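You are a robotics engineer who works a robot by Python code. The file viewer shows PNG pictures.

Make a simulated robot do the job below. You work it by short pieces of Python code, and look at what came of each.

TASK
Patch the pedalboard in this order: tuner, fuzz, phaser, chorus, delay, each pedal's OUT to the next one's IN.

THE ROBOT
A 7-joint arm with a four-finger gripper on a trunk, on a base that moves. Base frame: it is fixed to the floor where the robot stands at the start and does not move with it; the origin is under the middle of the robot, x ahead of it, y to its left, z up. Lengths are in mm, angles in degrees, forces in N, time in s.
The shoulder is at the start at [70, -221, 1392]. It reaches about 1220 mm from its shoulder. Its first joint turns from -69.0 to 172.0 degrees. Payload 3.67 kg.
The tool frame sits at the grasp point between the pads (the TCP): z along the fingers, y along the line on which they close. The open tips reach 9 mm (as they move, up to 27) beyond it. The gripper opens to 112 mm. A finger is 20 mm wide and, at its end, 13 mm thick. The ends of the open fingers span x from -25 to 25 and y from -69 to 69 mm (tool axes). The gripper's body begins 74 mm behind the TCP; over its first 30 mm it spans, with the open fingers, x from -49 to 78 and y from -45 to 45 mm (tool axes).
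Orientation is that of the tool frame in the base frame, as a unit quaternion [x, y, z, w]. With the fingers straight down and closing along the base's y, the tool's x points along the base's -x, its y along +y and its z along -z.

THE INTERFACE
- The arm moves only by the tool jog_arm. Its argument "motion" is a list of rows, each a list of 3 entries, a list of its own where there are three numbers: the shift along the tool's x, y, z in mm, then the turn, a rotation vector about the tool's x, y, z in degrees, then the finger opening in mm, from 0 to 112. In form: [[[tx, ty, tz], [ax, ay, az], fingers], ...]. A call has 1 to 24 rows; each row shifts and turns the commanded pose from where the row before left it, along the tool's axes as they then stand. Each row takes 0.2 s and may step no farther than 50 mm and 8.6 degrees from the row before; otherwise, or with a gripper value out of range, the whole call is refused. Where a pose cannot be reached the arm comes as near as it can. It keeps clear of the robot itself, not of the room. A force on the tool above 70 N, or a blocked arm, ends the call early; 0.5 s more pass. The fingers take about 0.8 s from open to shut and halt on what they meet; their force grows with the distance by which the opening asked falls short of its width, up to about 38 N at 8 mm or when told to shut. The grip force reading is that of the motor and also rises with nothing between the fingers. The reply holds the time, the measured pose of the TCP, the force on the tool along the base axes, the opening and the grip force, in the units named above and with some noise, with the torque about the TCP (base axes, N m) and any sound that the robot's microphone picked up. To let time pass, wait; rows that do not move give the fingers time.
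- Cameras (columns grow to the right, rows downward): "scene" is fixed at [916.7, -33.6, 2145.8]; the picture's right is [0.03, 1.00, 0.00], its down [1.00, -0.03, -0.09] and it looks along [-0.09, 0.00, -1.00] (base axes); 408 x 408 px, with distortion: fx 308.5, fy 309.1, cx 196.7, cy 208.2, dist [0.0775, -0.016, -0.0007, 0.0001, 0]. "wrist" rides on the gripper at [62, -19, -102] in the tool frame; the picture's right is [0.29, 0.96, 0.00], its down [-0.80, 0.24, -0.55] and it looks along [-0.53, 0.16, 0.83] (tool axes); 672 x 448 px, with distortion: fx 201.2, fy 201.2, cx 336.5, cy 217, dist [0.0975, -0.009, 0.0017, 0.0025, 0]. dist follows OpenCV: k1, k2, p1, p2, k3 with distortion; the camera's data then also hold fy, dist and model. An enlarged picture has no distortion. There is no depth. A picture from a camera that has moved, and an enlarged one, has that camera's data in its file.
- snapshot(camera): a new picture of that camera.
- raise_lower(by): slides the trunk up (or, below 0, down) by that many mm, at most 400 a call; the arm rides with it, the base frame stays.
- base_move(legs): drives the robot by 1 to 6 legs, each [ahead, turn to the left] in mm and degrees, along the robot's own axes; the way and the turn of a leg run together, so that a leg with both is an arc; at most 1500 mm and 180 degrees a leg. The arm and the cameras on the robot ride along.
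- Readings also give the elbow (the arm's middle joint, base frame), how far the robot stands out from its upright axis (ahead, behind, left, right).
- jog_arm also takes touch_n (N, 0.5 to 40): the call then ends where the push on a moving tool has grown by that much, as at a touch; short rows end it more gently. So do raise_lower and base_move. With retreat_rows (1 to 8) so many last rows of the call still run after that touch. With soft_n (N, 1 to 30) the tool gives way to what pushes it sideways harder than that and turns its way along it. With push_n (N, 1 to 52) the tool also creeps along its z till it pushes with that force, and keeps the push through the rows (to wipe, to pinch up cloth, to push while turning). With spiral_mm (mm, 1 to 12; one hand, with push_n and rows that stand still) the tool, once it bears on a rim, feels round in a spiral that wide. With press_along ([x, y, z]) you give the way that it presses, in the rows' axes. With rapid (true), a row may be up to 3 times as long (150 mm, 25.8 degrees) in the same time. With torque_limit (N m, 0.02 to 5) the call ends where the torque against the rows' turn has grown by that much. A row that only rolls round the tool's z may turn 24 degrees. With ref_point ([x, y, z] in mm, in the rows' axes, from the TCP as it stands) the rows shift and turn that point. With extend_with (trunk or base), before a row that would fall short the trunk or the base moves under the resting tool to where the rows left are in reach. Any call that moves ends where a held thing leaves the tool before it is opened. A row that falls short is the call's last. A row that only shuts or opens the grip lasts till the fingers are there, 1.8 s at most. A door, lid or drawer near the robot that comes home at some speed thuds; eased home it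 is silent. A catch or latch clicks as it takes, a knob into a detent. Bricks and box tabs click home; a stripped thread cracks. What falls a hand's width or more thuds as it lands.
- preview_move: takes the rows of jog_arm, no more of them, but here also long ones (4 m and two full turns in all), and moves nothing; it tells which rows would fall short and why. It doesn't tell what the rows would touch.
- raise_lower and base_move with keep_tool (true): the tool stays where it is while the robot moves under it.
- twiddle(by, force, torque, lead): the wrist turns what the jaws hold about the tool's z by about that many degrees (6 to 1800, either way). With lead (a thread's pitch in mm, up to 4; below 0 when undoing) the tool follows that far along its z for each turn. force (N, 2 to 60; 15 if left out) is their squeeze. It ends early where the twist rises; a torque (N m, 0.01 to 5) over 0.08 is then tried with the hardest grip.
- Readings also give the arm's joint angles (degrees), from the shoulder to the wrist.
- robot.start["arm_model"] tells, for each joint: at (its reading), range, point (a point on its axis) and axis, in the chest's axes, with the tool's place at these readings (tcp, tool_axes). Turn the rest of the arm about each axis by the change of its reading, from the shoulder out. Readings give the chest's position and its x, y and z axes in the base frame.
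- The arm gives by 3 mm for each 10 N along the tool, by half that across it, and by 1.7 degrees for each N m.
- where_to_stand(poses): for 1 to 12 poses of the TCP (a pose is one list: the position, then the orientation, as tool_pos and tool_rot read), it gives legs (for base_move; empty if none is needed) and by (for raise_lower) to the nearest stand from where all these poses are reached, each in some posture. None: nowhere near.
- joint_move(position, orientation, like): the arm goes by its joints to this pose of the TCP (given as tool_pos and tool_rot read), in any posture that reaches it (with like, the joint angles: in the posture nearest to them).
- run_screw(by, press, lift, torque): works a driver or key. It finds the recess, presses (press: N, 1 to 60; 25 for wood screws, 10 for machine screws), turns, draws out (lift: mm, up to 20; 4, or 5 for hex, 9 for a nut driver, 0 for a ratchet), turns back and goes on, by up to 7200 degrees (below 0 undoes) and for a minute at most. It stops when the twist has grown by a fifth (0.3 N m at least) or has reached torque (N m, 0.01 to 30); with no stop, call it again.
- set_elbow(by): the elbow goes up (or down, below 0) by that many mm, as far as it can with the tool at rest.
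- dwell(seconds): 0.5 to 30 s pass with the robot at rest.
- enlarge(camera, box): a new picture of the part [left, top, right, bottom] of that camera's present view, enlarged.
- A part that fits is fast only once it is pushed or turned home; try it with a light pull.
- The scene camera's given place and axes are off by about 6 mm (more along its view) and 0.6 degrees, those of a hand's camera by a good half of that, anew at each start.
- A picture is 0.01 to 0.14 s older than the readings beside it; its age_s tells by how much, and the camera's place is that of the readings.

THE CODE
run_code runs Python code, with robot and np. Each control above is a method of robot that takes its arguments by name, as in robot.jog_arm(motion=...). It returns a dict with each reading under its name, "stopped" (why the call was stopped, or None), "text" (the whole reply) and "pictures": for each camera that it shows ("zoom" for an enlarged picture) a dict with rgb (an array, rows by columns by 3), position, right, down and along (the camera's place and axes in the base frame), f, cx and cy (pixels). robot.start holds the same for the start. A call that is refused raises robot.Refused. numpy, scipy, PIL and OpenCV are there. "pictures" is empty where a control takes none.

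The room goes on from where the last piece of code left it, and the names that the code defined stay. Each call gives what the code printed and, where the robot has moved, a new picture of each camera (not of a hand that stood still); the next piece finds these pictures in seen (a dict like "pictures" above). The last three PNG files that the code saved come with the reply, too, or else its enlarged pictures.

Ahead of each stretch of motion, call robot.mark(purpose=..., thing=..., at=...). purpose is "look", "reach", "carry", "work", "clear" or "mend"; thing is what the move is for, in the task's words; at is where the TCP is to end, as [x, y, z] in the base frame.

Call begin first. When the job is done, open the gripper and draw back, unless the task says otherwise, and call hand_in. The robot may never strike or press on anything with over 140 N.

Request:
begin()

```text
The code runs in /workdir/runs/start0.
t: 0.0
tool_pos: [519.3, -540.5, 1131.4]
tool_rot: [0.001, 1.0, 0.001, 0.0]
contact_force: [0.7, 0.5, -0.2]
ft_torque: [-0.01, 0.0, 0.0]
opening: 112.1
gripper_force: 0.1
joint angles: [146.5, 16.7, -31.6, 121.8, 13.1, -22.0, -47.2]
elbow: [369.0, -388.4, 1787.8]
trunk travel left (down, up): [-840.0, 0.0]
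robot x, y, heading: [1.1, 1.0, -0.1]
stands out: [587.0, 280.0, 300.0, 619.0]
chest position: [0.8, -0.5, 1392.6]
chest axes: [[1.0, 0.0, -0.0002], [0.0, 1.0, 0.0005], [0.0002, -0.0005, 1.0]]
at 0 s; pictures: scene, wrist
```

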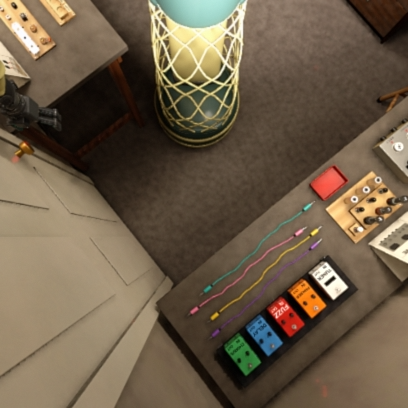

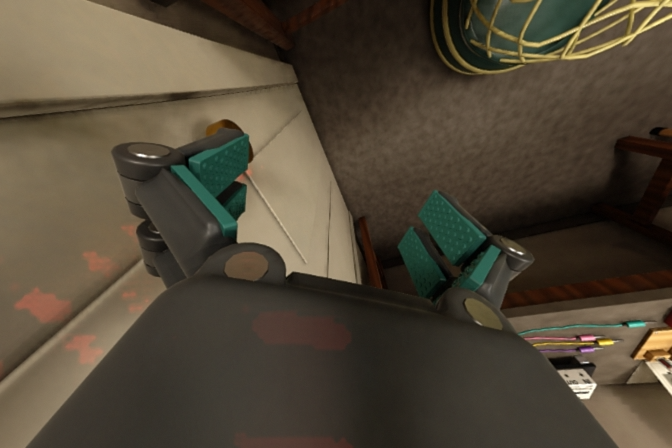

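```python
print(robot.start.keys())
for k,v in robot.start.items():
    if k not in ('pictures','text'): print(k,v)
for k,p in robot.start['pictures'].items():
    print(k,{a:b for a,b in p.items() if a!='rgb'})
from PIL import Image
def save(p,name,s=1):
    im=Image.fromarray(p['rgb'] if isinstance(p,dict) else p)
    if s!=1: im=im.resize((int(im.width*s),int(im.height*s)),Image.LANCZOS)
    im.save(name)
z=robot.enlarge(camera='scene',box=[170,180,390,400])
p=z['pictures']['zoom'];print({a:b for a,b in p.items() if a!='rgb'},p['rgb'].shape)
save(p,'a.png')
z1=robot.enlarge(camera='scene',box=[210,300,300,390])['pictures']['zoom'];save(z1,'b.png')
z2=robot.enlarge(camera='scene',box=[275,245,365,335])['pictures']['zoom'];save(z2,'c.png')
```

```text
dict_keys(['stopped', 'text', 't', 'tool_pos', 'tool_rot', 'contact_force', 'ft_torque', 'opening', 'gripper_force', 'joint angles', 'elbow', 'trunk travel left (down, up)', 'robot x, y, heading', 'stands out', 'chest position', 'chest axes', 'pictures', 'arm_model'])
stopped None
t 0.0
tool_pos [519.3, -540.5, 1131.4]
tool_rot [0.001, 1.0, 0.001, 0.0]
contact_force [0.7, 0.5, -0.2]
ft_torque [-0.01, 0.0, 0.0]
opening 112.1
gripper_force 0.1
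joint angles [146.5, 16.7, -31.6, 121.8, 13.1, -22.0, -47.2]
elbow [369.0, -388.4, 1787.8]
trunk travel left (down, up) [-840.0, 0.0]
robot x, y, heading [1.1, 1.0, -0.1]
stands out [587.0, 280.0, 300.0, 619.0]
chest position [0.8, -0.5, 1392.6]
chest axes [[1.0, 0.0, -0.0002], [0.0, 1.0, 0.0005], [0.0002, -0.0005, 1.0]]
arm_model {'at': [146.5, 16.71, -31.59, 121.78, 13.06, -22.02, -47.16], 'range': [[-66.0, 170.0], [-23.0, 147.0], [-147.0, 147.0], [2.0, 144.0], [-164.0, 164.0], [-115.0, 115.0], [-172.0, 172.0]], 'point': [[69.8, -135.5, 0.2], [69.8, -220.8, 0.2], [152.2, -265.6, 124.8], [367.5, -388.5, 393.9], [435.2, -449.4, 264.8], [518.4, -539.3, -37.7], [518.4, -539.3, -92.7]], 'axis': [[0.0, -1.0, 0.0005], [0.834, -0.0003, -0.5518], [0.5285, -0.2872, 0.7989], [0.572, 0.8158, -0.0852], [0.2549, -0.2755, -0.9269], [-0.7334, -0.6798, 0.0004], [0.0, -0.0006, -1.0]], 'slides': [False, False, False, False, False, False, False], 'tcp': [518.4, -539.4, -259.2], 'tool_axes': [[-1.0, 0.0002, 0.0], [0.0002, 1.0, -0.0006], [0.0, -0.0006, -1.0]]}
scene {'position': array([ 916.7,  -33.6, 2145.8]), 'right': array([0.0293, 0.9996, 0.    ]), 'down': array([ 0.9959, -0.0292, -0.0852]), 'along': array([-0.0852,  0.0025, -0.9964]), 'f': 308.5, 'cx': 196.7, 'cy': 208.2, 'fy': 309.1, 'dist': array([ 0.0775, -0.016 , -0.0007,  0.0001,  0.    ]), 'model': 'radial', 'age_s': 0.05}
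wrist {'position': array([ 455.8, -559.2, 1233.6]), 'right': array([-0.2888,  0.9574, -0.0011]), 'down': array([0.7965, 0.241 , 0.5546]), 'along': array([ 0.5312,  0.1592, -0.8322]), 'f': 201.2, 'cx': 336.5, 'cy': 217.0, 'fy': 201.2, 'dist': array([ 0.0975, -0.009 ,  0.0017,  0.0025,  0.    ]), 'model': 'radial', 'age_s': 0.051}
{'position': array([ 916.7,  -33.6, 2145.8]), 'right': array([0.0293, 0.9996, 0.    ]), 'down': array([ 0.9959, -0.0292, -0.0852]), 'along': array([-0.0852,  0.0025, -0.9964]), 'f': 585.9, 'cx': 50.6, 'cy': 53.3, 'age_s': 0.05} (408, 408, 3)
at 0 s; pictures: a.png, b.png, c.png
```

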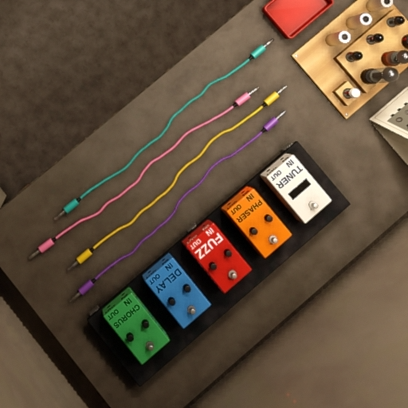

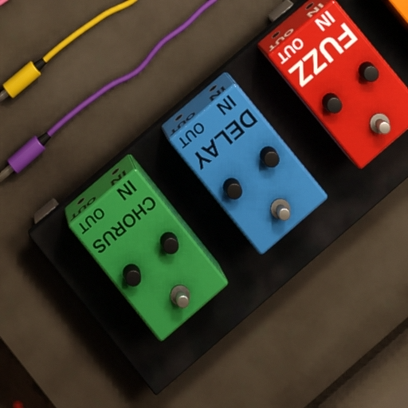

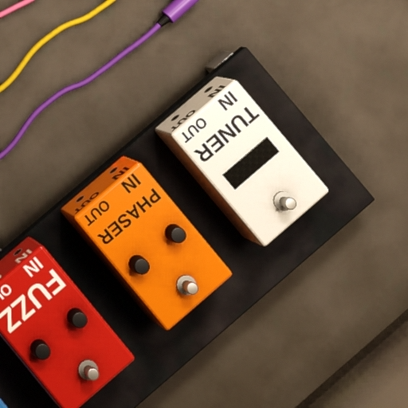

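```python
def zoom(cam,box,name=None,s=1):
    p=robot.enlarge(camera=cam,box=box)['pictures']['zoom']
    if name: save(p,name,s)
    return p
za=zoom('scene',[180,280,248,348],'a.png',2)
zb=zoom('scene',[275,190,343,258],'b.png',2)
zw=zoom('wrist',[510,290,672,410],'c.png',1.5)
print(zw['rgb'].shape)
```

```text
(448, 672, 3)
at 0 s; pictures: a.png, b.png, c.png
```

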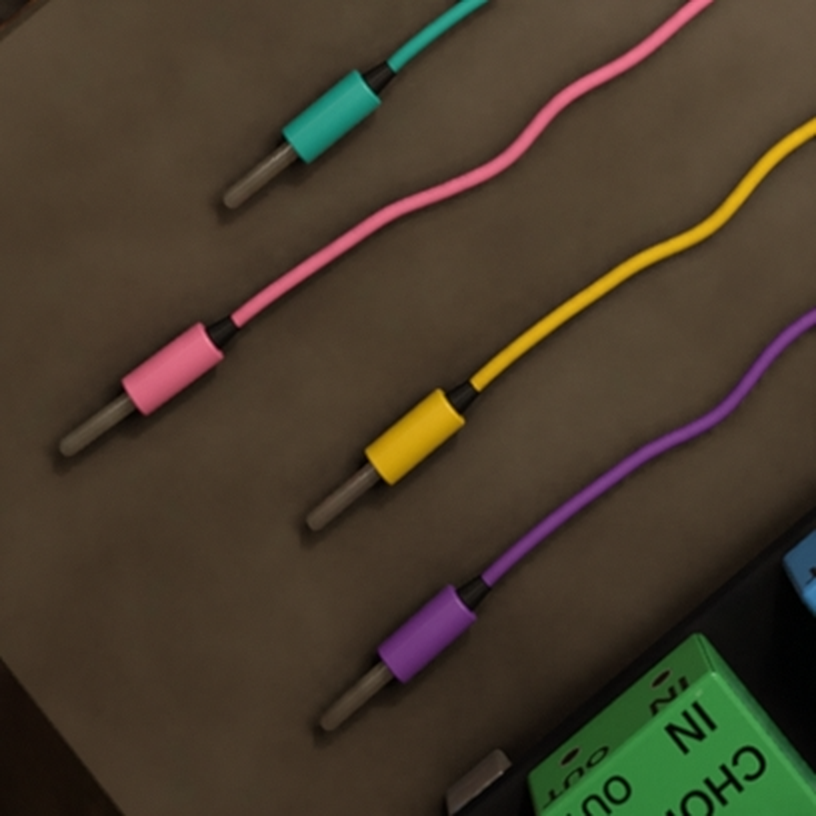

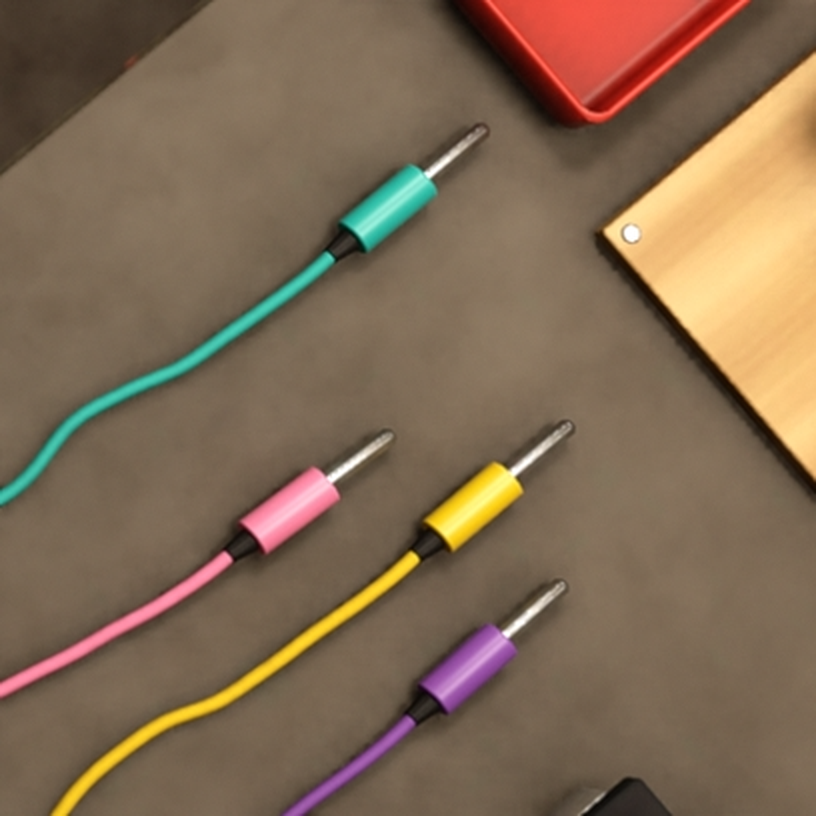

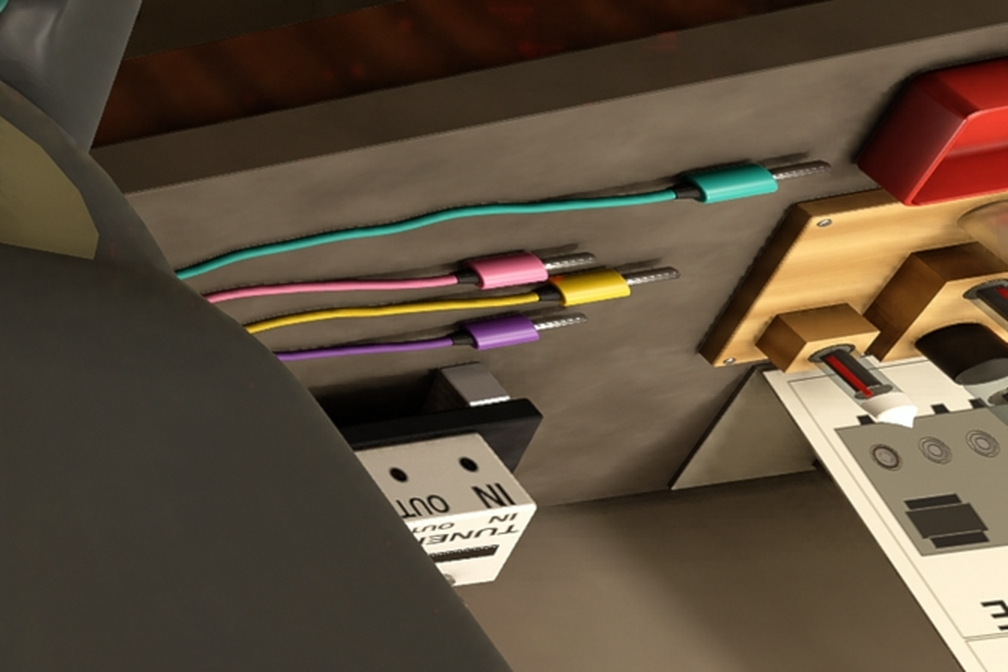

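```python
import cv2
from scipy.spatial.transform import Rotation as Rot
np.set_printoptions(precision=2,suppress=True,linewidth=150)
def ray(p,u,v):
    if 'dist' in p and p['dist'] is not None:
        K=np.array([[p['f'],0,p['cx']],[0,p.get('fy',p['f']),p['cy']],[0,0,1]])
        x,y=cv2.undistortPointsIter(np.array([[[u,v]]],float),K,np.array(p['dist']),None,None,(3,100,1e-9))[0,0]
    else:
        x=(u-p['cx'])/p['f'];y=(v-p['cy'])/p['f']
    d=x*np.array(p['right'])+y*np.array(p['down'])+np.array(p['along'])
    return np.array(p['position'],float),d/np.linalg.norm(d)
def rs(p,u,v,s): # from scaled image
    return ray(p,(u+.5)/s-.5,(v+.5)/s-.5)
def tri(*rays):
    A=np.zeros((3,3));b=np.zeros(3)
    for o,d in rays:
        M=np.eye(3)-np.outer(d,d);A+=M;b+=M@o
    X=np.linalg.solve(A,b)
    return X,[round(float(np.linalg.norm(np.cross(X-o,d))),2) for o,d in rays]
def atz(r,z):
    o,d=r;return o+d*(z-o[2])/d[2]
def proj(p,X):
    X=np.atleast_2d(X)-np.array(p['position'])
    c=np.stack([X@np.array(p['right']),X@np.array(p['down']),X@np.array(p['along'])],1)
    x=c[:,0]/c[:,2];y=c[:,1]/c[:,2]
    if 'dist' in p and p['dist'] is not None:
        k1,k2,p1,p2,k3=p['dist'];r2=x*x+y*y;g=1+k1*r2+k2*r2*r2+k3*r2**3
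        x,y=x*g+2*p1*x*y+p2*(r2+2*x*x),y*g+p1*(r2+2*y*y)+2*p2*x*y
    return np.stack([p['f']*x+p['cx'],p.get('fy',p['f'])*y+p['cy']],1)
for n,a,b in [('teal tip',(488,127),(829,167)),('pink tip',(393,433),(595,258)),('yel tip',(573,423),(679,273)),('pur tip',(565,583),(586,318)),('teal body',(388,208),(733,182)),('pink body',(289,509),(507,270)),('yel body',(473,506),(589,287)),('pur body',(467,668),(501,331)),('screw',(630,233),(824,222))]:
    print(n,*tri(rs(zb,*a,2),rs(zw,*b,1.5)))
for n,a,b in [('tuner in',(211,89),(468,465)),('tuner out',(175,118),(398,475)),('tuner top corner',(236,80),(536,505)),('board corner',(243,47),(543,413))]:
    print(n,*tri(rs(z2,*a,1),rs(zw,*b,1.5)))
```

```text
teal tip [783.74 470.61 844.96] [4.41, 4.41]
pink tip [889.61 431.31 845.11] [4.82, 4.82]
yel tip [888.09 494.25 844.64] [4.64, 4.64]
pur tip [943.36 488.12 844.65] [4.8, 4.8]
teal body [810.23 434.53 844.69] [5.5, 5.5]
pink body [914.73 393.83 845.08] [5.09, 5.09]
yel body [915.67 457.9  844.55] [4.93, 4.93]
pur body [971.35 452.76 844.29] [5.22, 5.22]
screw [822.46 517.58 846.15] [4.52, 4.52]
tuner in [1044.21  457.9   889.11] [3.78, 3.78]
tuner out [1067.42  425.28  889.77] [4.76, 4.76]
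tuner top corner [1034.1   470.95  912.91] [4.52, 4.52]
board corner [1008.51  497.22  869.68] [5.65, 5.65]
at 0 s; pictures: none, as the robot has not moved
```

```python
S0=robot.start['pictures']['scene']
zall=p
pl={'tealL':((231,205),(295,149),(368,87)),'pinkL':((64,450),(132,401),(212,339)),'yelL':((310,526),(376,467),(455,405)),'purL':((324,726),(388,670),(465,601))}
pr={'tealR':((488,127),(426,177),(348,238)),'pinkR':((393,433),(328,481),(250,537)),'yelR':((573,423),(511,475),(435,537)),'purR':((565,583),(504,637),(430,700))}
P0={}
for d,zz in((pl,za),(pr,zb)):
    for k,v in d.items():
        X=[atz(rs(zz,*a,2),845) for a in v];P0[k]=X
        dd=X[0]-X[2]
        print(k,X[0],X[1],X[2],np.linalg.norm(X[0]-X[1]).round(1),np.linalg.norm(X[2]-X[1]).round(1),np.degrees(np.arctan2(dd[1],dd[0])).round(1))
# jacks
J0={}
for k,zz,a,s in [('chorus_out',za,(570,757),2),('chorus_in',za,(661,680),2),('delay_out',z1,(180,118),1),('delay_in',z1,(213,90),1),('fuzz_out',z1,(277,35),1),('fuzz_in',z1,(309,7),1),('phaser_out',z2,(80,198),1),('phaser_in',z2,(115,170),1),('tuner_out',z2,(175,118),1),('tuner_in',z2,(211,89),1)]:
    J0[k]=atz(rs(zz,*a,s),889.5);print(k,J0[k])
d=J0['tuner_in']-J0['chorus_out'];print(np.degrees(np.arctan2(d[1],d[0])),np.linalg.norm(d))
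# table corners
for a in [(158,303),(406,98),(232,405),(408,280),(283,400)]:
    print(a,atz(ray(S0,*a),837))
za2=zoom('scene',[120,0,280,160],'a.png',2)
za3=zoom('scene',[0,0,200,200],'b.png',2)
za4=zoom('scene',[268,100,408,300],'c.png',2)
```

```text
tealL [1168.76  -30.61  845.  ] [1150.6    -8.11  845.  ] [1130.46   17.6   845.  ] 28.9 32.7 -51.5
pinkL [1248.81  -89.91  845.  ] [1233.22  -66.31  845.  ] [1213.38  -38.44  845.  ] 28.3 34.2 -55.5
yelL [1276.43   -6.97  845.  ] [1257.56   16.11  845.  ] [1237.77   43.72  845.  ] 29.8 34.0 -52.7
purL [1342.39   -4.33  845.  ] [1324.66   17.94  845.  ] [1302.73   44.83  845.  ] 28.5 34.7 -51.1
tealR [787.81 468.57 845.  ] [804.76 445.78 845.  ] [825.37 417.21 845.  ] 28.4 35.2 126.2
pinkR [893.85 428.89 845.  ] [909.84 405.3  845.  ] [928.43 377.08 845.  ] 28.5 33.8 123.7
yelR [892.22 491.76 845.  ] [909.63 469.05 845.  ] [930.31 441.32 845.  ] 28.6 34.6 127.1
purR [947.52 485.45 845.  ] [965.5  463.14 845.  ] [986.39 436.19 845.  ] 28.7 34.1 128.3
chorus_out [1339.99   74.68  889.5 ]
chorus_in [1316.49  105.37  889.5 ]
delay_out [1272.95  162.86  889.5 ]
delay_in [1250.26  192.4   889.5 ]
fuzz_out [1205.46  250.01  889.5 ]
fuzz_in [1182.52  278.98  889.5 ]
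phaser_out [1137.41  335.97  889.5 ]
phaser_in [1114.41  367.72  889.5 ]
tuner_out [1071.37  422.62  889.5 ]
tuner_in [1047.31  455.6   889.5 ]
127.537105679841 480.3679478234453
(158, 303) [1191.07 -201.09  837.  ]
(406, 98) [364.96 867.32 837.  ]
(232, 405) [1584.69   85.76  837.  ]
(408, 280) [1120.69  814.49  837.  ]
(283, 400) [1570.01  286.6   837.  ]
at 0 s; pictures: a.png, b.png, c.png
```

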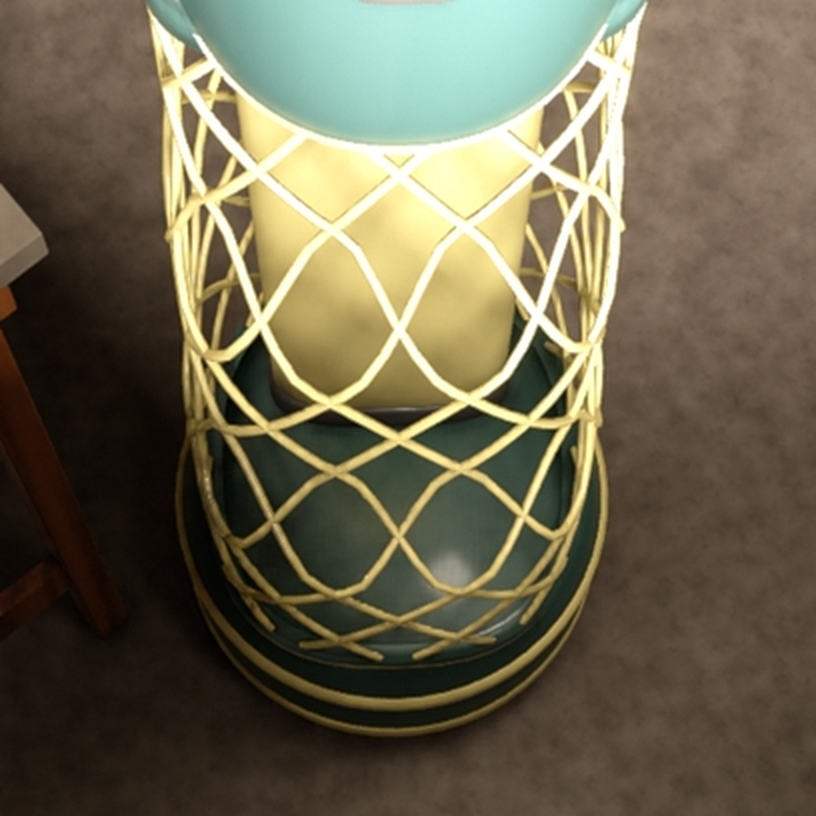

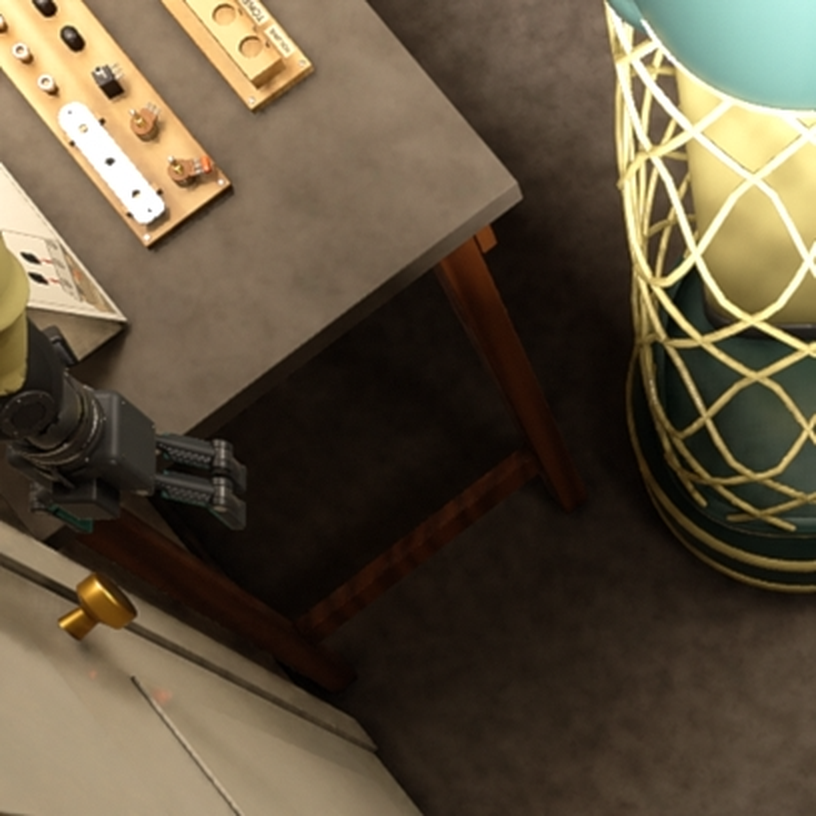

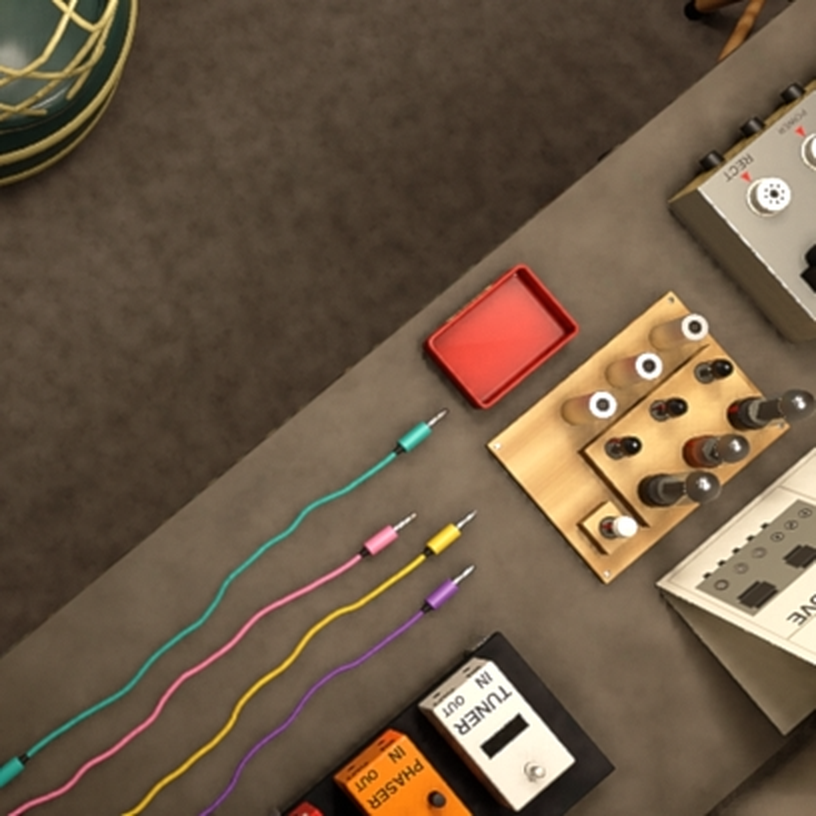

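```python
TH=np.radians(37.6)
N=np.array([np.cos(TH),np.sin(TH),0]);L=np.array([-np.sin(TH),np.cos(TH),0]);Z=np.array([0,0,1.])
T=np.stack([N,L,Z])
def t(X): return np.array(X)@T.T
def b(X): return np.array(X)@T
for k,v in P0.items(): print(k,t(v[0]),t(v[1]),t(v[2]))
for k,v in J0.items(): print(k,t(v))
for a in [(93,181),(172,281)]: print('wall',t(atz(ray(S0,*a),0)))
print('corner',t(atz(ray(S0,158,303),837)), 'other table',t(atz(ray(S0,128,48),837)),t(atz(ray(S0,47,107),837)))
W0=robot.start['pictures']['wrist']
print('knob',t(tri(ray(S0,25,147),ray(W0,228,133))[0]))
def Rq(q): return Rot.from_quat(q).as_matrix()
def in_tool(pic,r):
    R=Rq(r['tool_rot']);o=np.array(r['tool_pos'])
    q=dict(pic);q['position']=R.T@(pic['position']-o)
    for k in('right','down','along'): q[k]=R.T@pic[k]
    return q
zf=zoom('wrist',[100,110,280,290],'a.png',1.5)
zg=zoom('wrist',[380,170,560,350],'b.png',1.5)
print(in_tool(zf,robot.start)['position'],[in_tool(zf,robot.start)[k].round(4).tolist() for k in('right','down','along')])
def Rdown(yaw): # plug direction (tool -x) at yaw degrees from N
    a=TH+np.radians(yaw);d=np.array([np.cos(a),np.sin(a),0])
    x=-d;z=-Z;y=np.cross(z,x);return np.stack([x,y,z],1)
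def Q(R): return Rot.from_matrix(R).as_quat().tolist()
poses=[list(b([1058,-245,860]))+Q(Rdown(90)),list(b([907,-170,860]))+Q(Rdown(90)),list(b([1058,-750,860]))+Q(Rdown(-90)),list(b([940,-790,860]))+Q(Rdown(-90)),list(b([1080,-758,905]))+Q(Rdown(0)),list(b([1080,-319,905]))+Q(Rdown(0))]
print(robot.where_to_stand(poses=[[float(x) for x in q] for q in poses])['text'])
```

```text
tealL [ 907.32 -737.37  845.  ] [ 906.66 -708.46  845.  ] [ 906.39 -675.8   845.  ]
pinkL [ 934.56 -833.19  845.  ] [ 936.61 -804.98  845.  ] [ 937.9  -770.79  845.  ]
yelL [1007.05 -784.33  845.  ] [1006.18 -754.53  845.  ] [1007.35 -720.59  845.  ]
purL [1060.92 -822.48  845.  ] [1060.46 -794.02  845.  ] [1059.49 -759.33  845.  ]
tealR [ 910.07 -109.44  845.  ] [ 909.59 -137.84  845.  ] [ 908.49 -173.04  845.  ]
pinkR [ 969.87 -205.58  845.  ] [ 968.15 -234.02  845.  ] [ 965.66 -267.72  845.  ]
yelR [1006.94 -154.77  845.  ] [1006.88 -183.38  845.  ] [1006.35 -217.97  845.  ]
purR [1046.9 -193.5  845. ] [1047.54 -222.16  845.  ] [1047.65 -256.25  845.  ]
chorus_out [1107.23 -758.42  889.5 ]
chorus_in [1107.33 -719.77  889.5 ]
delay_out [1107.91 -647.65  889.5 ]
delay_in [1107.96 -610.4   889.5 ]
fuzz_out [1107.62 -537.42  889.5 ]
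fuzz_in [1107.12 -500.48  889.5 ]
phaser_out [1106.15 -427.8   889.5 ]
phaser_in [1107.3  -388.61  889.5 ]
tuner_out [1106.69 -318.85  889.5 ]
tuner_in [1107.75 -278.05  889.5 ]
wall [ -40.8  -909.15    0.  ]
wall [ 841.83 -914.65    0.  ]
corner [ 820.98 -886.05  837.  ] other table [-110.47 -304.6   837.  ] [-121.27 -736.32  837.  ]
knob [  23.2  -881.88  943.59]
[  63.46  -18.62 -102.24] [[0.2907, 0.9568, 0.003], [-0.796, 0.2437, -0.5541], [-0.5309, 0.1586, 0.8325]]
legs: [[0.0, 8.1], [530.3, 0.0], [0.0, -8.1]]
by: 0.0
at 0 s; pictures: scene, wrist, a.png, b.png
```

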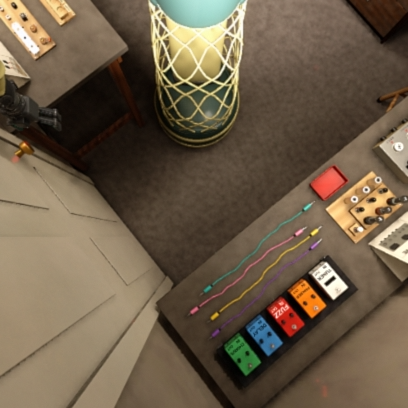

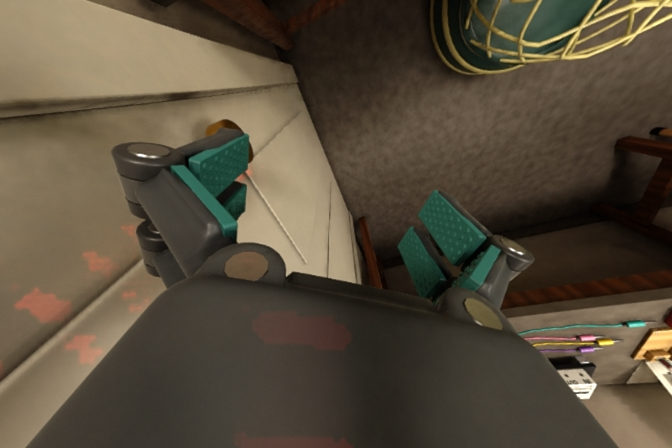

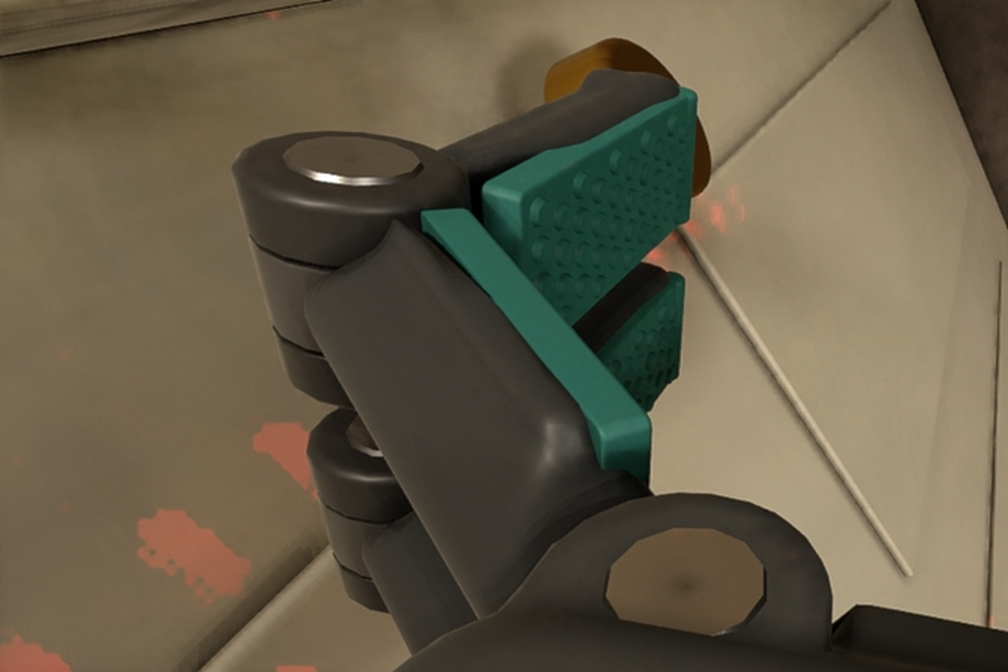

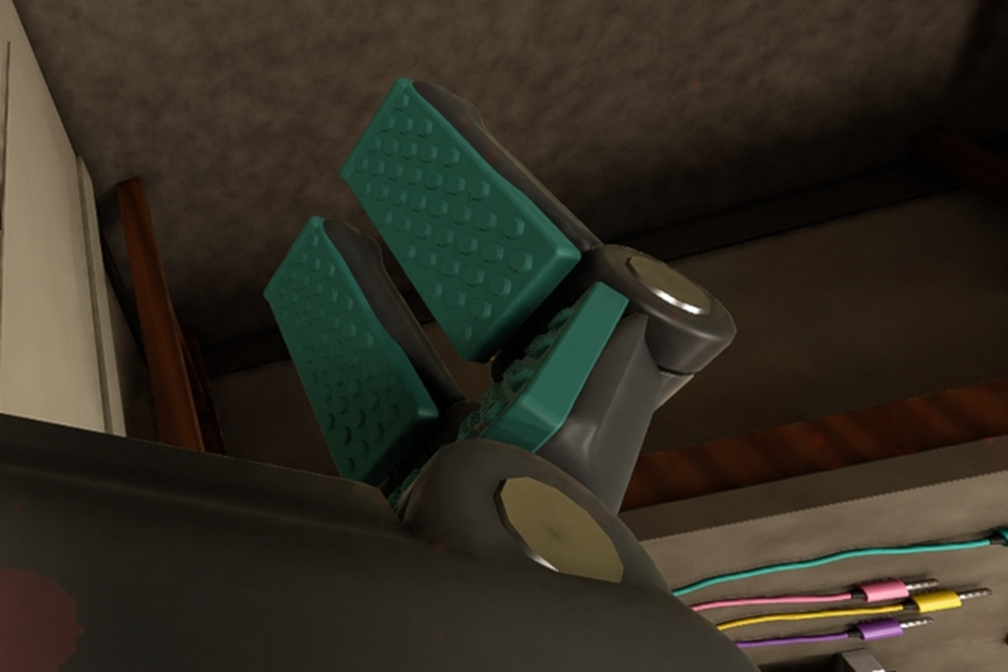

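```python
def aty(r,y):
    o,d=r;return o+d*(y-o[1])/d[1]
g=in_tool(zg,robot.start);f=in_tool(zf,robot.start)
for a in [(402,80),(341,175),(572,252),(470,360),(313,217),(264,294),(430,418)]:
    print('R',a,aty(rs(g,*a,1.5),56))
for a in [(695,93),(690,222),(522,195),(683,277),(678,375)]:
    print('L',a,aty(rs(f,*a,1.5),-56))
for i in range(4):
    r=robot.snapshot(camera='wrist')
    print({k:r[k] for k in r if k in('t','tool_pos','tool_rot')}, r['pictures']['wrist']['position'],r['pictures']['wrist']['along'].tolist())
AM=robot.start['arm_model']
def fk(q):
    R=np.eye(3);o=np.zeros(3);pts=[]
    for i in range(7):
        pt=R@np.array(AM['point'][i])+o;ax=R@np.array(AM['axis'][i]);ax=ax/np.linalg.norm(ax)
        pts.append(pt)
        Ri=Rot.from_rotvec(ax*np.radians(q[i]-AM['at'][i])).as_matrix()
        R=Ri@R;o=Ri@(o-pt)+pt
    return R@np.array(AM['tcp'])+o,R@np.array(AM['tool_axes']).T,np.array(pts)
print(fk(AM['at']))
print(fk([0]*7))
```

```text
R (402, 80) [26.38 56.   13.62]
R (341, 175) [ 6.61 56.   13.95]
R (572, 252) [ 27.99  56.   -33.14]
R (470, 360) [  8.98  56.   -32.39]
R (313, 217) [-3.45 56.   14.4 ]
R (264, 294) [-23.56  56.    14.62]
R (430, 418) [ -1.02  56.   -33.68]
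L (695, 93) [ 26.87 -56.    11.23]
L (690, 222) [  6.57 -56.    12.69]
L (522, 195) [ 27.44 -56.   -33.22]
L (683, 277) [ -2.42 -56.    11.11]
L (678, 375) [-22.18 -56.    11.74]
{} [ 455.8 -559.2 1233.6] [0.5312, 0.1592, -0.8322]
{} [ 455.8 -559.2 1233.6] [0.5312, 0.1592, -0.8322]
{} [ 455.8 -559.2 1233.6] [0.5312, 0.1592, -0.8322]
{} [ 455.8 -559.2 1233.6] [0.5312, 0.1592, -0.8322]
(array([ 518.4, -539.4, -259.2]), array([[-1.,  0.,  0.],
       [ 0.,  1., -0.],
       [ 0., -0., -1.]]), array([[  69.8, -135.5,    0.2],
       [  69.8, -220.8,    0.2],
       [ 152.2, -265.6,  124.8],
       [ 367.5, -388.5,  393.9],
       [ 435.2, -449.4,  264.8],
       [ 518.4, -539.3,  -37.7],
       [ 518.4, -539.3,  -92.7]]))
(array([   70.02,  -221.39, -1221.29]), array([[-1.,  0.,  0.],
       [ 0.,  1., -0.],
       [-0., -0., -1.]]), array([[   69.8 ,  -135.5 ,     0.2 ],
       [   69.78,  -220.8 ,     0.28],
       [   69.82,  -220.9 ,  -155.68],
       [   33.36,  -221.12,  -519.74],
       [   69.95,  -221.16,  -673.43],
       [   70.  ,  -221.3 ,  -999.79],
       [   69.99,  -221.31, -1054.79]]))
at 0 s; pictures: none, as the robot has not moved
```

```python
def atx(r,x):
    o,d=r;return o+d*(x-o[0])/d[0]
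for a in [(352,160),(236,165),(466,185),(340,133),(350,212),(600,72),(686,585),(830,600),(700,495)]:
    print(a,atx(rs(f,*a,1.5),27))
def simdrive(legs):
    x=np.zeros(2);h=0;out=[]
    for a,tn in legs:
        for i in range(50):
            h+=np.radians(tn)/100;x=x+a/50*np.array([np.cos(h),np.sin(h)]);h+=np.radians(tn)/100
            R=np.array([[np.cos(h),-np.sin(h)],[np.sin(h),np.cos(h)]])
            out.append(t([*(x+R@[519,-540]),0])[1])
    return t([*x,0]),np.degrees(h),min(out),t([*(x+R@[519,-540]),0])
for legs in ([[430,37.6]],[[60,12],[360,25.6]],[[80,14],[340,23.6]]): print(legs,simdrive(legs))
```

```text
(352, 160) [ 27.   -69.57 -34.35]
(236, 165) [ 27.   -74.18 -40.27]
(466, 185) [ 27.   -60.77 -33.33]
(340, 133) [ 27.   -73.55 -29.89]
(350, 212) [ 27.   -64.01 -42.9 ]
(600, 72) [ 27.   -67.25   7.8 ]
(686, 585) [ 27.   -27.26 -72.4 ]
(830, 600) [ 27.   -19.42 -71.43]
(700, 495) [ 27.   -28.92 -65.35]
[[430, 37.6]] (array([ 399.8, -136.1,    0. ]), np.float64(37.599999999999966), np.float64(-783.9140247956319), array([ 918.8, -676.1,    0. ]))
[[60, 12], [360, 25.6]] (array([ 399.15, -110.48,    0.  ]), np.float64(37.60000000000007), np.float64(-748.9497800806683), array([ 918.15, -650.48,    0.  ]))
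[[80, 14], [340, 23.6]] (array([ 399.16, -109.66,    0.  ]), np.float64(37.59999999999995), np.float64(-751.4180718945714), array([ 918.16, -649.66,    0.  ]))
at 0 s; pictures: none, as the robot has not moved
```

```python
robot.mark(purpose='reach',thing='pedalboard and patch cables',at=[float(x) for x in b([918,-650,1131])])
r=robot.base_move(legs=[[80,14],[340,23.6]])
print(r['text']);print(t(r['tool_pos']))
```

```text
t: 3.8
tool_pos: [1122.1, 50.0, 1132.4]
tool_rot: [-0.325, 0.946, 0.001, 0.0]
contact_force: [0.2, -0.5, 0.8]
ft_torque: [0.03, -0.04, 0.0]
opening: 112.1
gripper_force: 0.1
joint angles: [146.5, 16.8, -31.6, 121.8, 13.0, -22.0, -47.1]
elbow: [911.2, 77.8, 1786.4]
trunk travel left (down, up): [-840.0, 0.0]
robot x, y, heading: [380.4, 152.4, 38.1]
stands out: [586.0, 280.0, 300.0, 619.0]
chest position: [380.3, 156.8, 1392.0]
chest axes: [[0.7878, 0.616, 0.0005], [-0.616, 0.7878, 0.0006], [0.0, -0.0008, 1.0]]
[ 919.54 -645.03 1132.4 ]
at 4 s; pictures: scene, wrist
```

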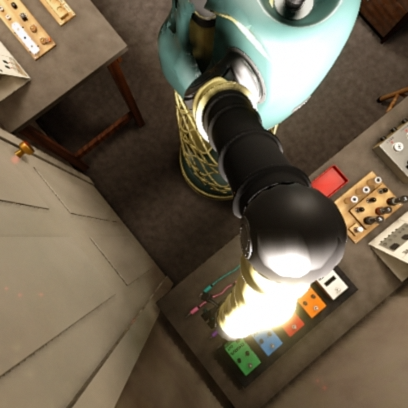

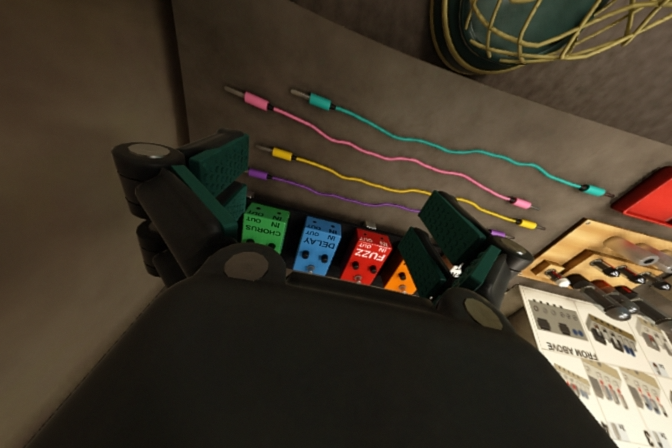

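```python
r1=r
V1={}
V1['a']=zoom('wrist',[235,180,347,255],'a.png',1.5)
V1['b']=zoom('wrist',[300,195,412,270],'b.png',1.5)
V1['c']=zoom('wrist',[215,75,383,187],'c.png',1.5)
V1['d']=zoom('wrist',[470,160,638,272])
V1['full']=seen['wrist']
print(in_tool(seen['wrist'],r1)['position'])
```

```text
[  61.62  -18.3  -102.87]
at 4 s; pictures: a.png, b.png, c.png
```

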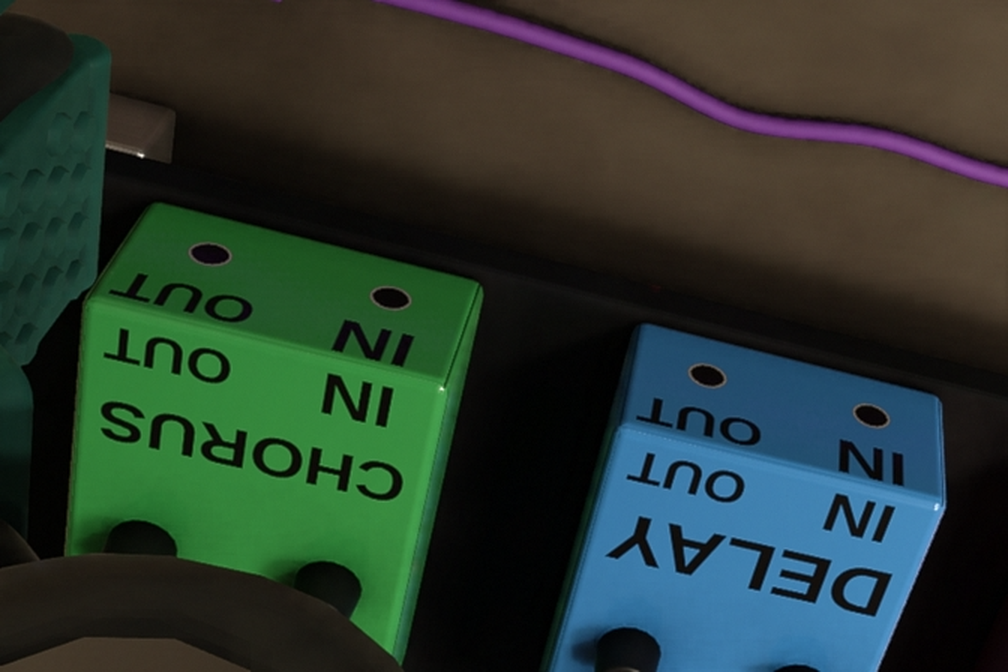

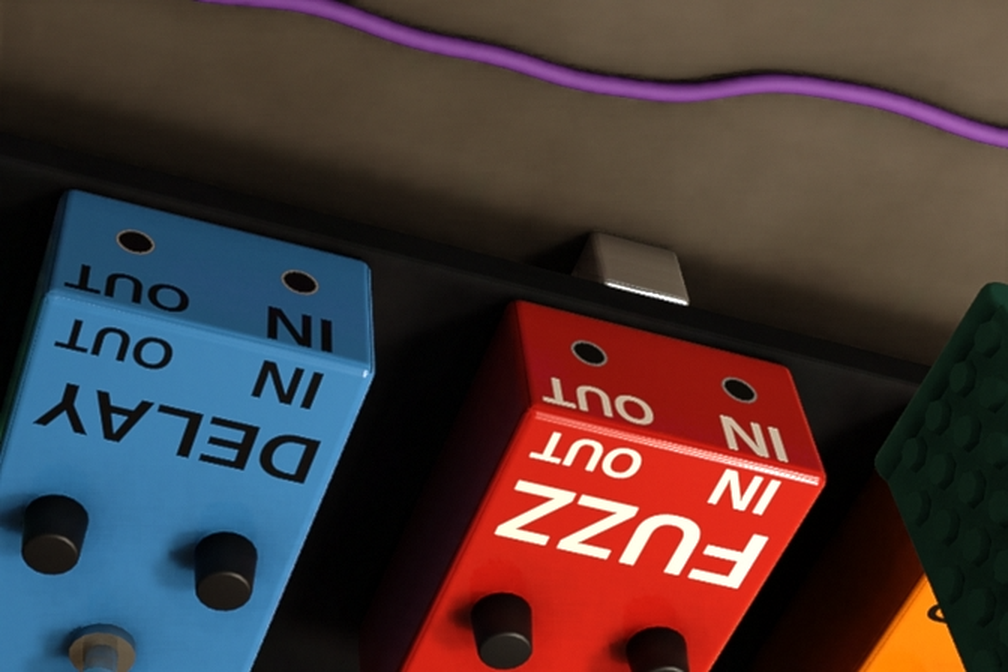

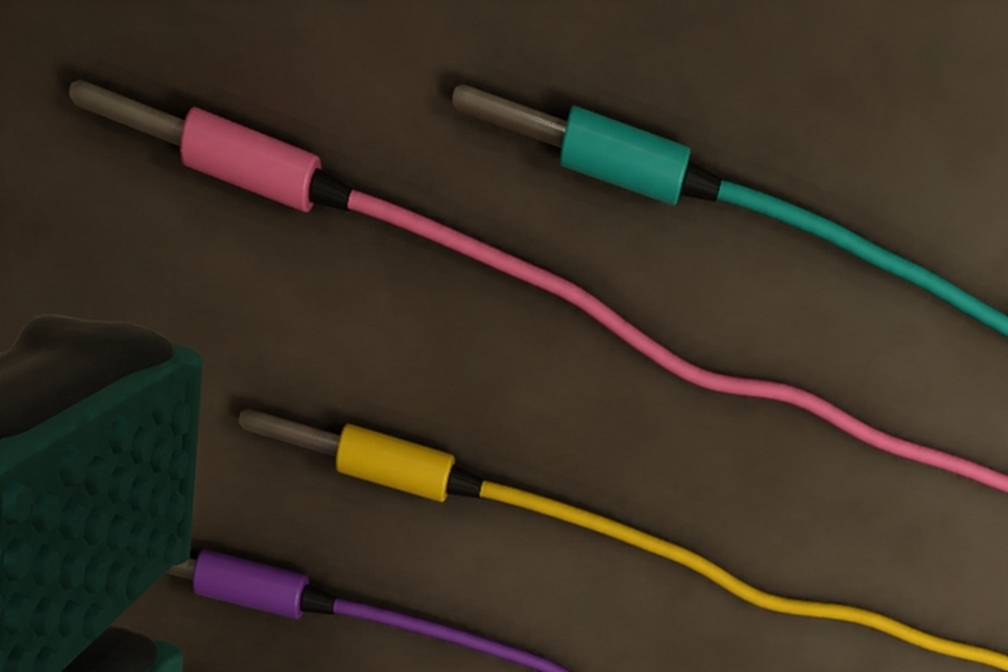

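```python
from scipy.optimize import least_squares
from scipy import ndimage as ndi
def zoom_at(X,cam='wrist',w=112,full=None):
    full=full or robot.snapshot(camera=cam)['pictures'][cam]
    u,v=proj(full,X)[0];H,W=full['rgb'].shape[:2];h=w*H/W
    l_=min(max(u-w/2,0),W-w);t_=min(max(v-h/2,0),H-h)
    return zoom(cam,[int(l_),int(t_),int(l_+w),int(t_+h)])
def rectify(p,C,e1,e2,h1,h2,res=0.1):
    a=np.arange(-h1,h1+res/2,res);c=np.arange(-h2,h2+res/2,res)
    A,B=np.meshgrid(a,c);X=C+A[...,None]*e1+B[...,None]*e2
    uv=proj(p,X.reshape(-1,3)).reshape(*A.shape,2).astype(np.float32)
    return cv2.remap(p['rgb'],uv[...,0],uv[...,1],cv2.INTER_CUBIC),a,c
def find_hole(p,C,h=9):
    # ring fit in the face plane; returns 3D point on plane, radius, picture
    im,a,c=rectify(p,C,-L,-Z,h,h)
    g=im.astype(float).max(2);g=ndi.gaussian_filter(g,1.5)
    gm=ndi.gaussian_filter(im.astype(float).min(2),1)
    yy,xx=np.mgrid[-48:49,-48:49]*0.1;rr=np.hypot(xx,yy)
    k=np.where(rr<2.8,-1/(rr<2.8).sum(),0)+np.where((rr>3.6)&(rr<4.8),1/((rr>3.6)&(rr<4.8)).sum(),0)
    s=cv2.filter2D(g,-1,k,borderType=cv2.BORDER_REPLICATE);i,j=np.unravel_index(s.argmax(),s.shape)
    cx,cy=j*1.,i*1.
    for it in range(3):
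        pts=[];R_=np.arange(20,48,.25)
        for an in np.linspace(0,2*np.pi,72,endpoint=False):
            pr_=ndi.map_coordinates(g,[cy+R_*np.sin(an),cx+R_*np.cos(an)],order=1,mode='nearest')
            q=R_[np.gradient(pr_).argmax()];pts.append((cx+q*np.cos(an),cy+q*np.sin(an)))
        pts=np.array(pts)
        so=least_squares(lambda z:np.hypot(pts[:,0]-z[0],pts[:,1]-z[1])-z[2],[cx,cy,33],loss='soft_l1');cx,cy,rad=so.x
    vis=im.copy();cv2.circle(vis,(int(cx*16),int(cy*16)),int(rad*16),(255,255,0),1,cv2.LINE_AA,4)
    return C-L*(cx*.1-h)-Z*(cy*.1-h),rad*.1,vis
OBS=[]  # (name, view id, pic pose, u,v)
def slim(p): return {k:v for k,v in p.items() if k!='rgb'}
def add(name,vid,p,X):
    OBS.append((name,vid,slim(p),*proj(p,X)[0]))
def atn(r,n):
    o,d=r;return o+d*(n-o@N)/(d@N)
vs=[];J={}
for k,pp,a in [('chorus_out','a',(210,254)),('chorus_in','a',(390,298)),('delay_out','a',(707,376)),('delay_in','b',(299,282)),('fuzz_out','b',(589,352)),('fuzz_in','b',(738,390))]:
    C=atn(rs(V1[pp],*a,1.5),1107);X,rad,vis=find_hole(V1[pp],C);vs.append(vis);add(k,1,V1[pp],X);J[k]=X
    print(k,t(X),round(rad,2))
for k,a in [('tuner_in',(468,465)),('tuner_out',(398,475))]:
    C=atn(rs(zw,*a,1.5),1107);X,rad,vis=find_hole(zw,C);vs.append(vis);add(k,0,zw,X);J[k]=X;print(k,t(X),round(rad,2))
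save(np.hstack(vs),'a.png')
save(V1['d'],'b.png',1.5)
for k,a in [('pinkL',(71,90)),('tealL',(453,94)),('yelL',(239,418))]: print(k,t(atz(rs(V1['c'],*a,1.5),845)))
```

```text
chorus_out [1107.   -751.23  884.06] 3.9
chorus_in [1107.   -710.48  883.97] 3.91
delay_out [1107.   -635.63  884.01] 3.87
delay_in [1107.   -595.12  883.98] 3.87
fuzz_out [1107.   -520.69  884.05] 3.85
fuzz_in [1107.   -480.41  884.04] 3.83
tuner_in [1107.   -269.73  888.58] 3.82
tuner_out [1107.   -308.31  888.9 ] 3.74
pinkL [ 924.11 -826.77  845.  ]
tealL [ 894.9  -728.25  845.  ]
yelL [ 998.92 -776.22  845.  ]
at 4 s; pictures: a.png, b.png
```

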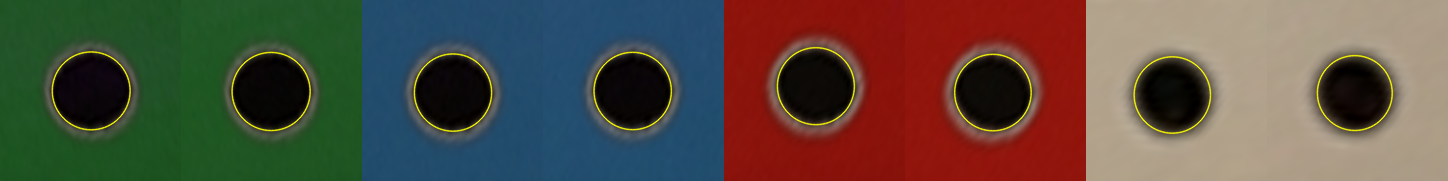

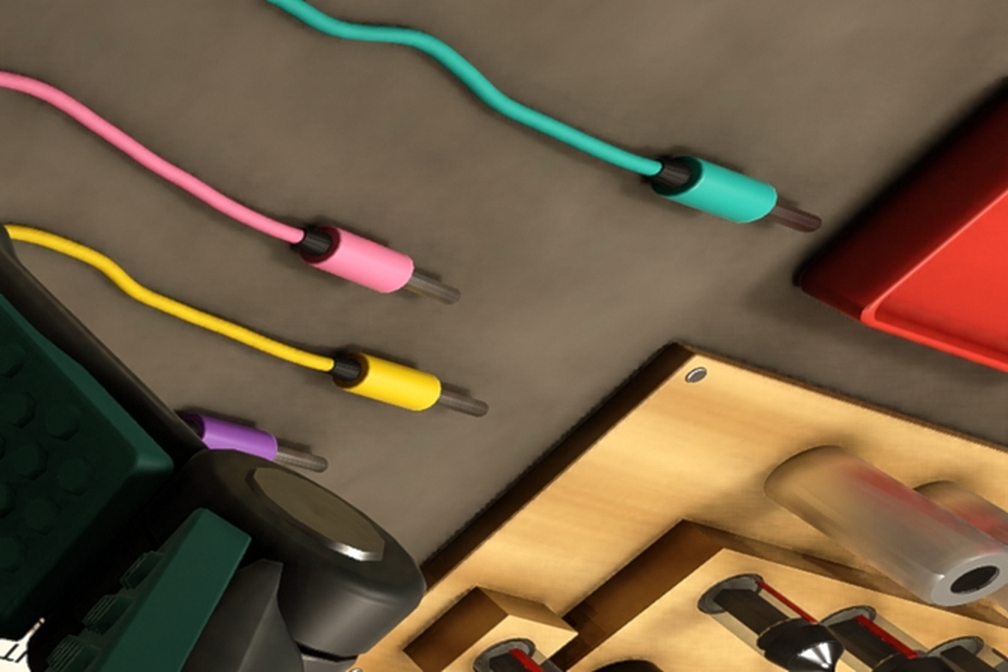

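```python
from scipy.spatial.transform import Slerp
from scipy.interpolate import PchipInterpolator
LOG=[(robot.start,robot.start['pictures']['wrist']),(r1,V1['full'])]
state={'r':r1}
def camT(p):
    Rc=np.stack([p['right'],p['down'],p['along']],1);U,_,Vt=np.linalg.svd(Rc);return U@Vt,np.array(p['position'],float)
def handeye():
    Rs=[];ps=[]
    for r,p in LOG:
        Rc,pc=camT(p);R=Rq(r['tool_rot']);Rs.append(R.T@Rc);ps.append(R.T@(pc-np.array(r['tool_pos'])))
    return Rot.from_matrix(Rs).mean().as_matrix(),np.mean(ps,0),np.std(ps,0)
def cur():
    r=state['r'];return np.array(r['tool_pos'],float),Rq(r['tool_rot']),r['opening']
def yaw_of(R):
    d=t(-R[:,0]);return np.degrees(np.arctan2(d[1],d[0]))
def rows_from(poses,p0,R0):
    rows=[]
    for p_,R_,g_ in poses:
        rows.append([[float(x) for x in R0.T@(p_-p0)],[float(x) for x in np.degrees(Rot.from_matrix(R0.T@R_).as_rotvec())],float(np.clip(g_,0,112))]);p0,R0=p_,R_
    return rows
def plan(wps,step=40,dstep=7.5,start=None,g0=None,nmin=2):
    # wps: (pos in table frame, R, opening); smooth path through them
    p0,R0,gg=start or cur()
    if g0 is not None: gg=g0
    Ps=[p0]+[b(w[0]) for w in wps];Rs=[R0]+[w[1] for w in wps];G=[gg]+[w[2] for w in wps]
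    rv=[Rot.from_matrix(R0.T@R_).as_rotvec() for R_ in Rs]
    s=[0]
    for i in range(1,len(Ps)):
        s.append(s[-1]+max(np.linalg.norm(Ps[i]-Ps[i-1])/step,np.degrees(Rot.from_matrix(Rs[i-1].T@Rs[i]).magnitude())/dstep,0.05))
    fp=PchipInterpolator(s,t(np.array(Ps)));sl=Slerp(s,Rot.from_matrix(Rs))
    n=max(nmin,int(np.ceil(s[-1]+1)))
    while True:
        w=np.ones(n);w[0]=w[-1]=0.5 if n>2 else 1
        u=np.minimum(np.cumsum(w)/w.sum()*s[-1],s[-1])
        rows=rows_from([(b(fp(x)),sl(x).as_matrix(),np.interp(x,s,G)) for x in u],p0,R0)
        if all(np.linalg.norm(q[0])<49 and np.linalg.norm(q[1])<8.5 for q in rows): return rows
        n+=1
def jog(rows,**kw):
    r=robot.jog_arm(motion=rows,**kw);state['r']=r
    if 'wrist' in r['pictures']: LOG.append((r,slim(r['pictures']['wrist'])))
    R=Rq(r['tool_rot'])
    print('t',r['t'],'tcp',t(r['tool_pos']),'yaw %.2f'%yaw_of(R),'z',t(R[:,2])*57.3,'F',t(r['contact_force']),'T',t(r['ft_torque']),'open',r['opening'],r['gripper_force'],'q',r['joint angles'],'STOP',r['stopped'])
    ex={k:v for k,v in r.items() if k not in robot.start and k!='pictures'}
    if ex: print(ex)
    return r
def mark(pu,th,at): robot.mark(purpose=pu,thing=th,at=[float(x) for x in b(at)])
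rows=plan([([985,-440,1045],Rdown(45),112)])
rows2=plan([([985,-440,1045],Rdown(45),112),([1038,-240,940],Rdown(90),32)])
print(robot.preview_move(motion=rows2)['text'])
mark('reach','purple cable, left plug',[1038,-240,875])
r=jog(rows)
full=robot.snapshot(camera='wrist')['pictures']['wrist']
V2={'full':full}
V2['a']=zoom_at(b([1097,-290,900]),full=full);V2['b']=zoom_at(b([1097,-400,900]),full=full);V2['c']=zoom_at(b([1010,-215,855]),full=full)
save(V2['a'],'a.png');save(V2['b'],'b.png');save(V2['c'],'c.png')
```

```text
every row is in reach
t 5.5 tcp [ 985.7 -438.  1043.8] yaw 45.27 z [  0.02  -0.23 -57.3 ] F [-0.02 -0.36 -0.3 ] T [-0.02  0.   -0.01] open 112.1 0.1 q [135.1, 8.4, -8.8, 123.2, 0.6, -11.3, -57.5] STOP None
{"joints allow a turn about the tool's z of": [220.0, -180.0]}
at 6 s; pictures: scene, wrist, a.png, b.png, c.png
```

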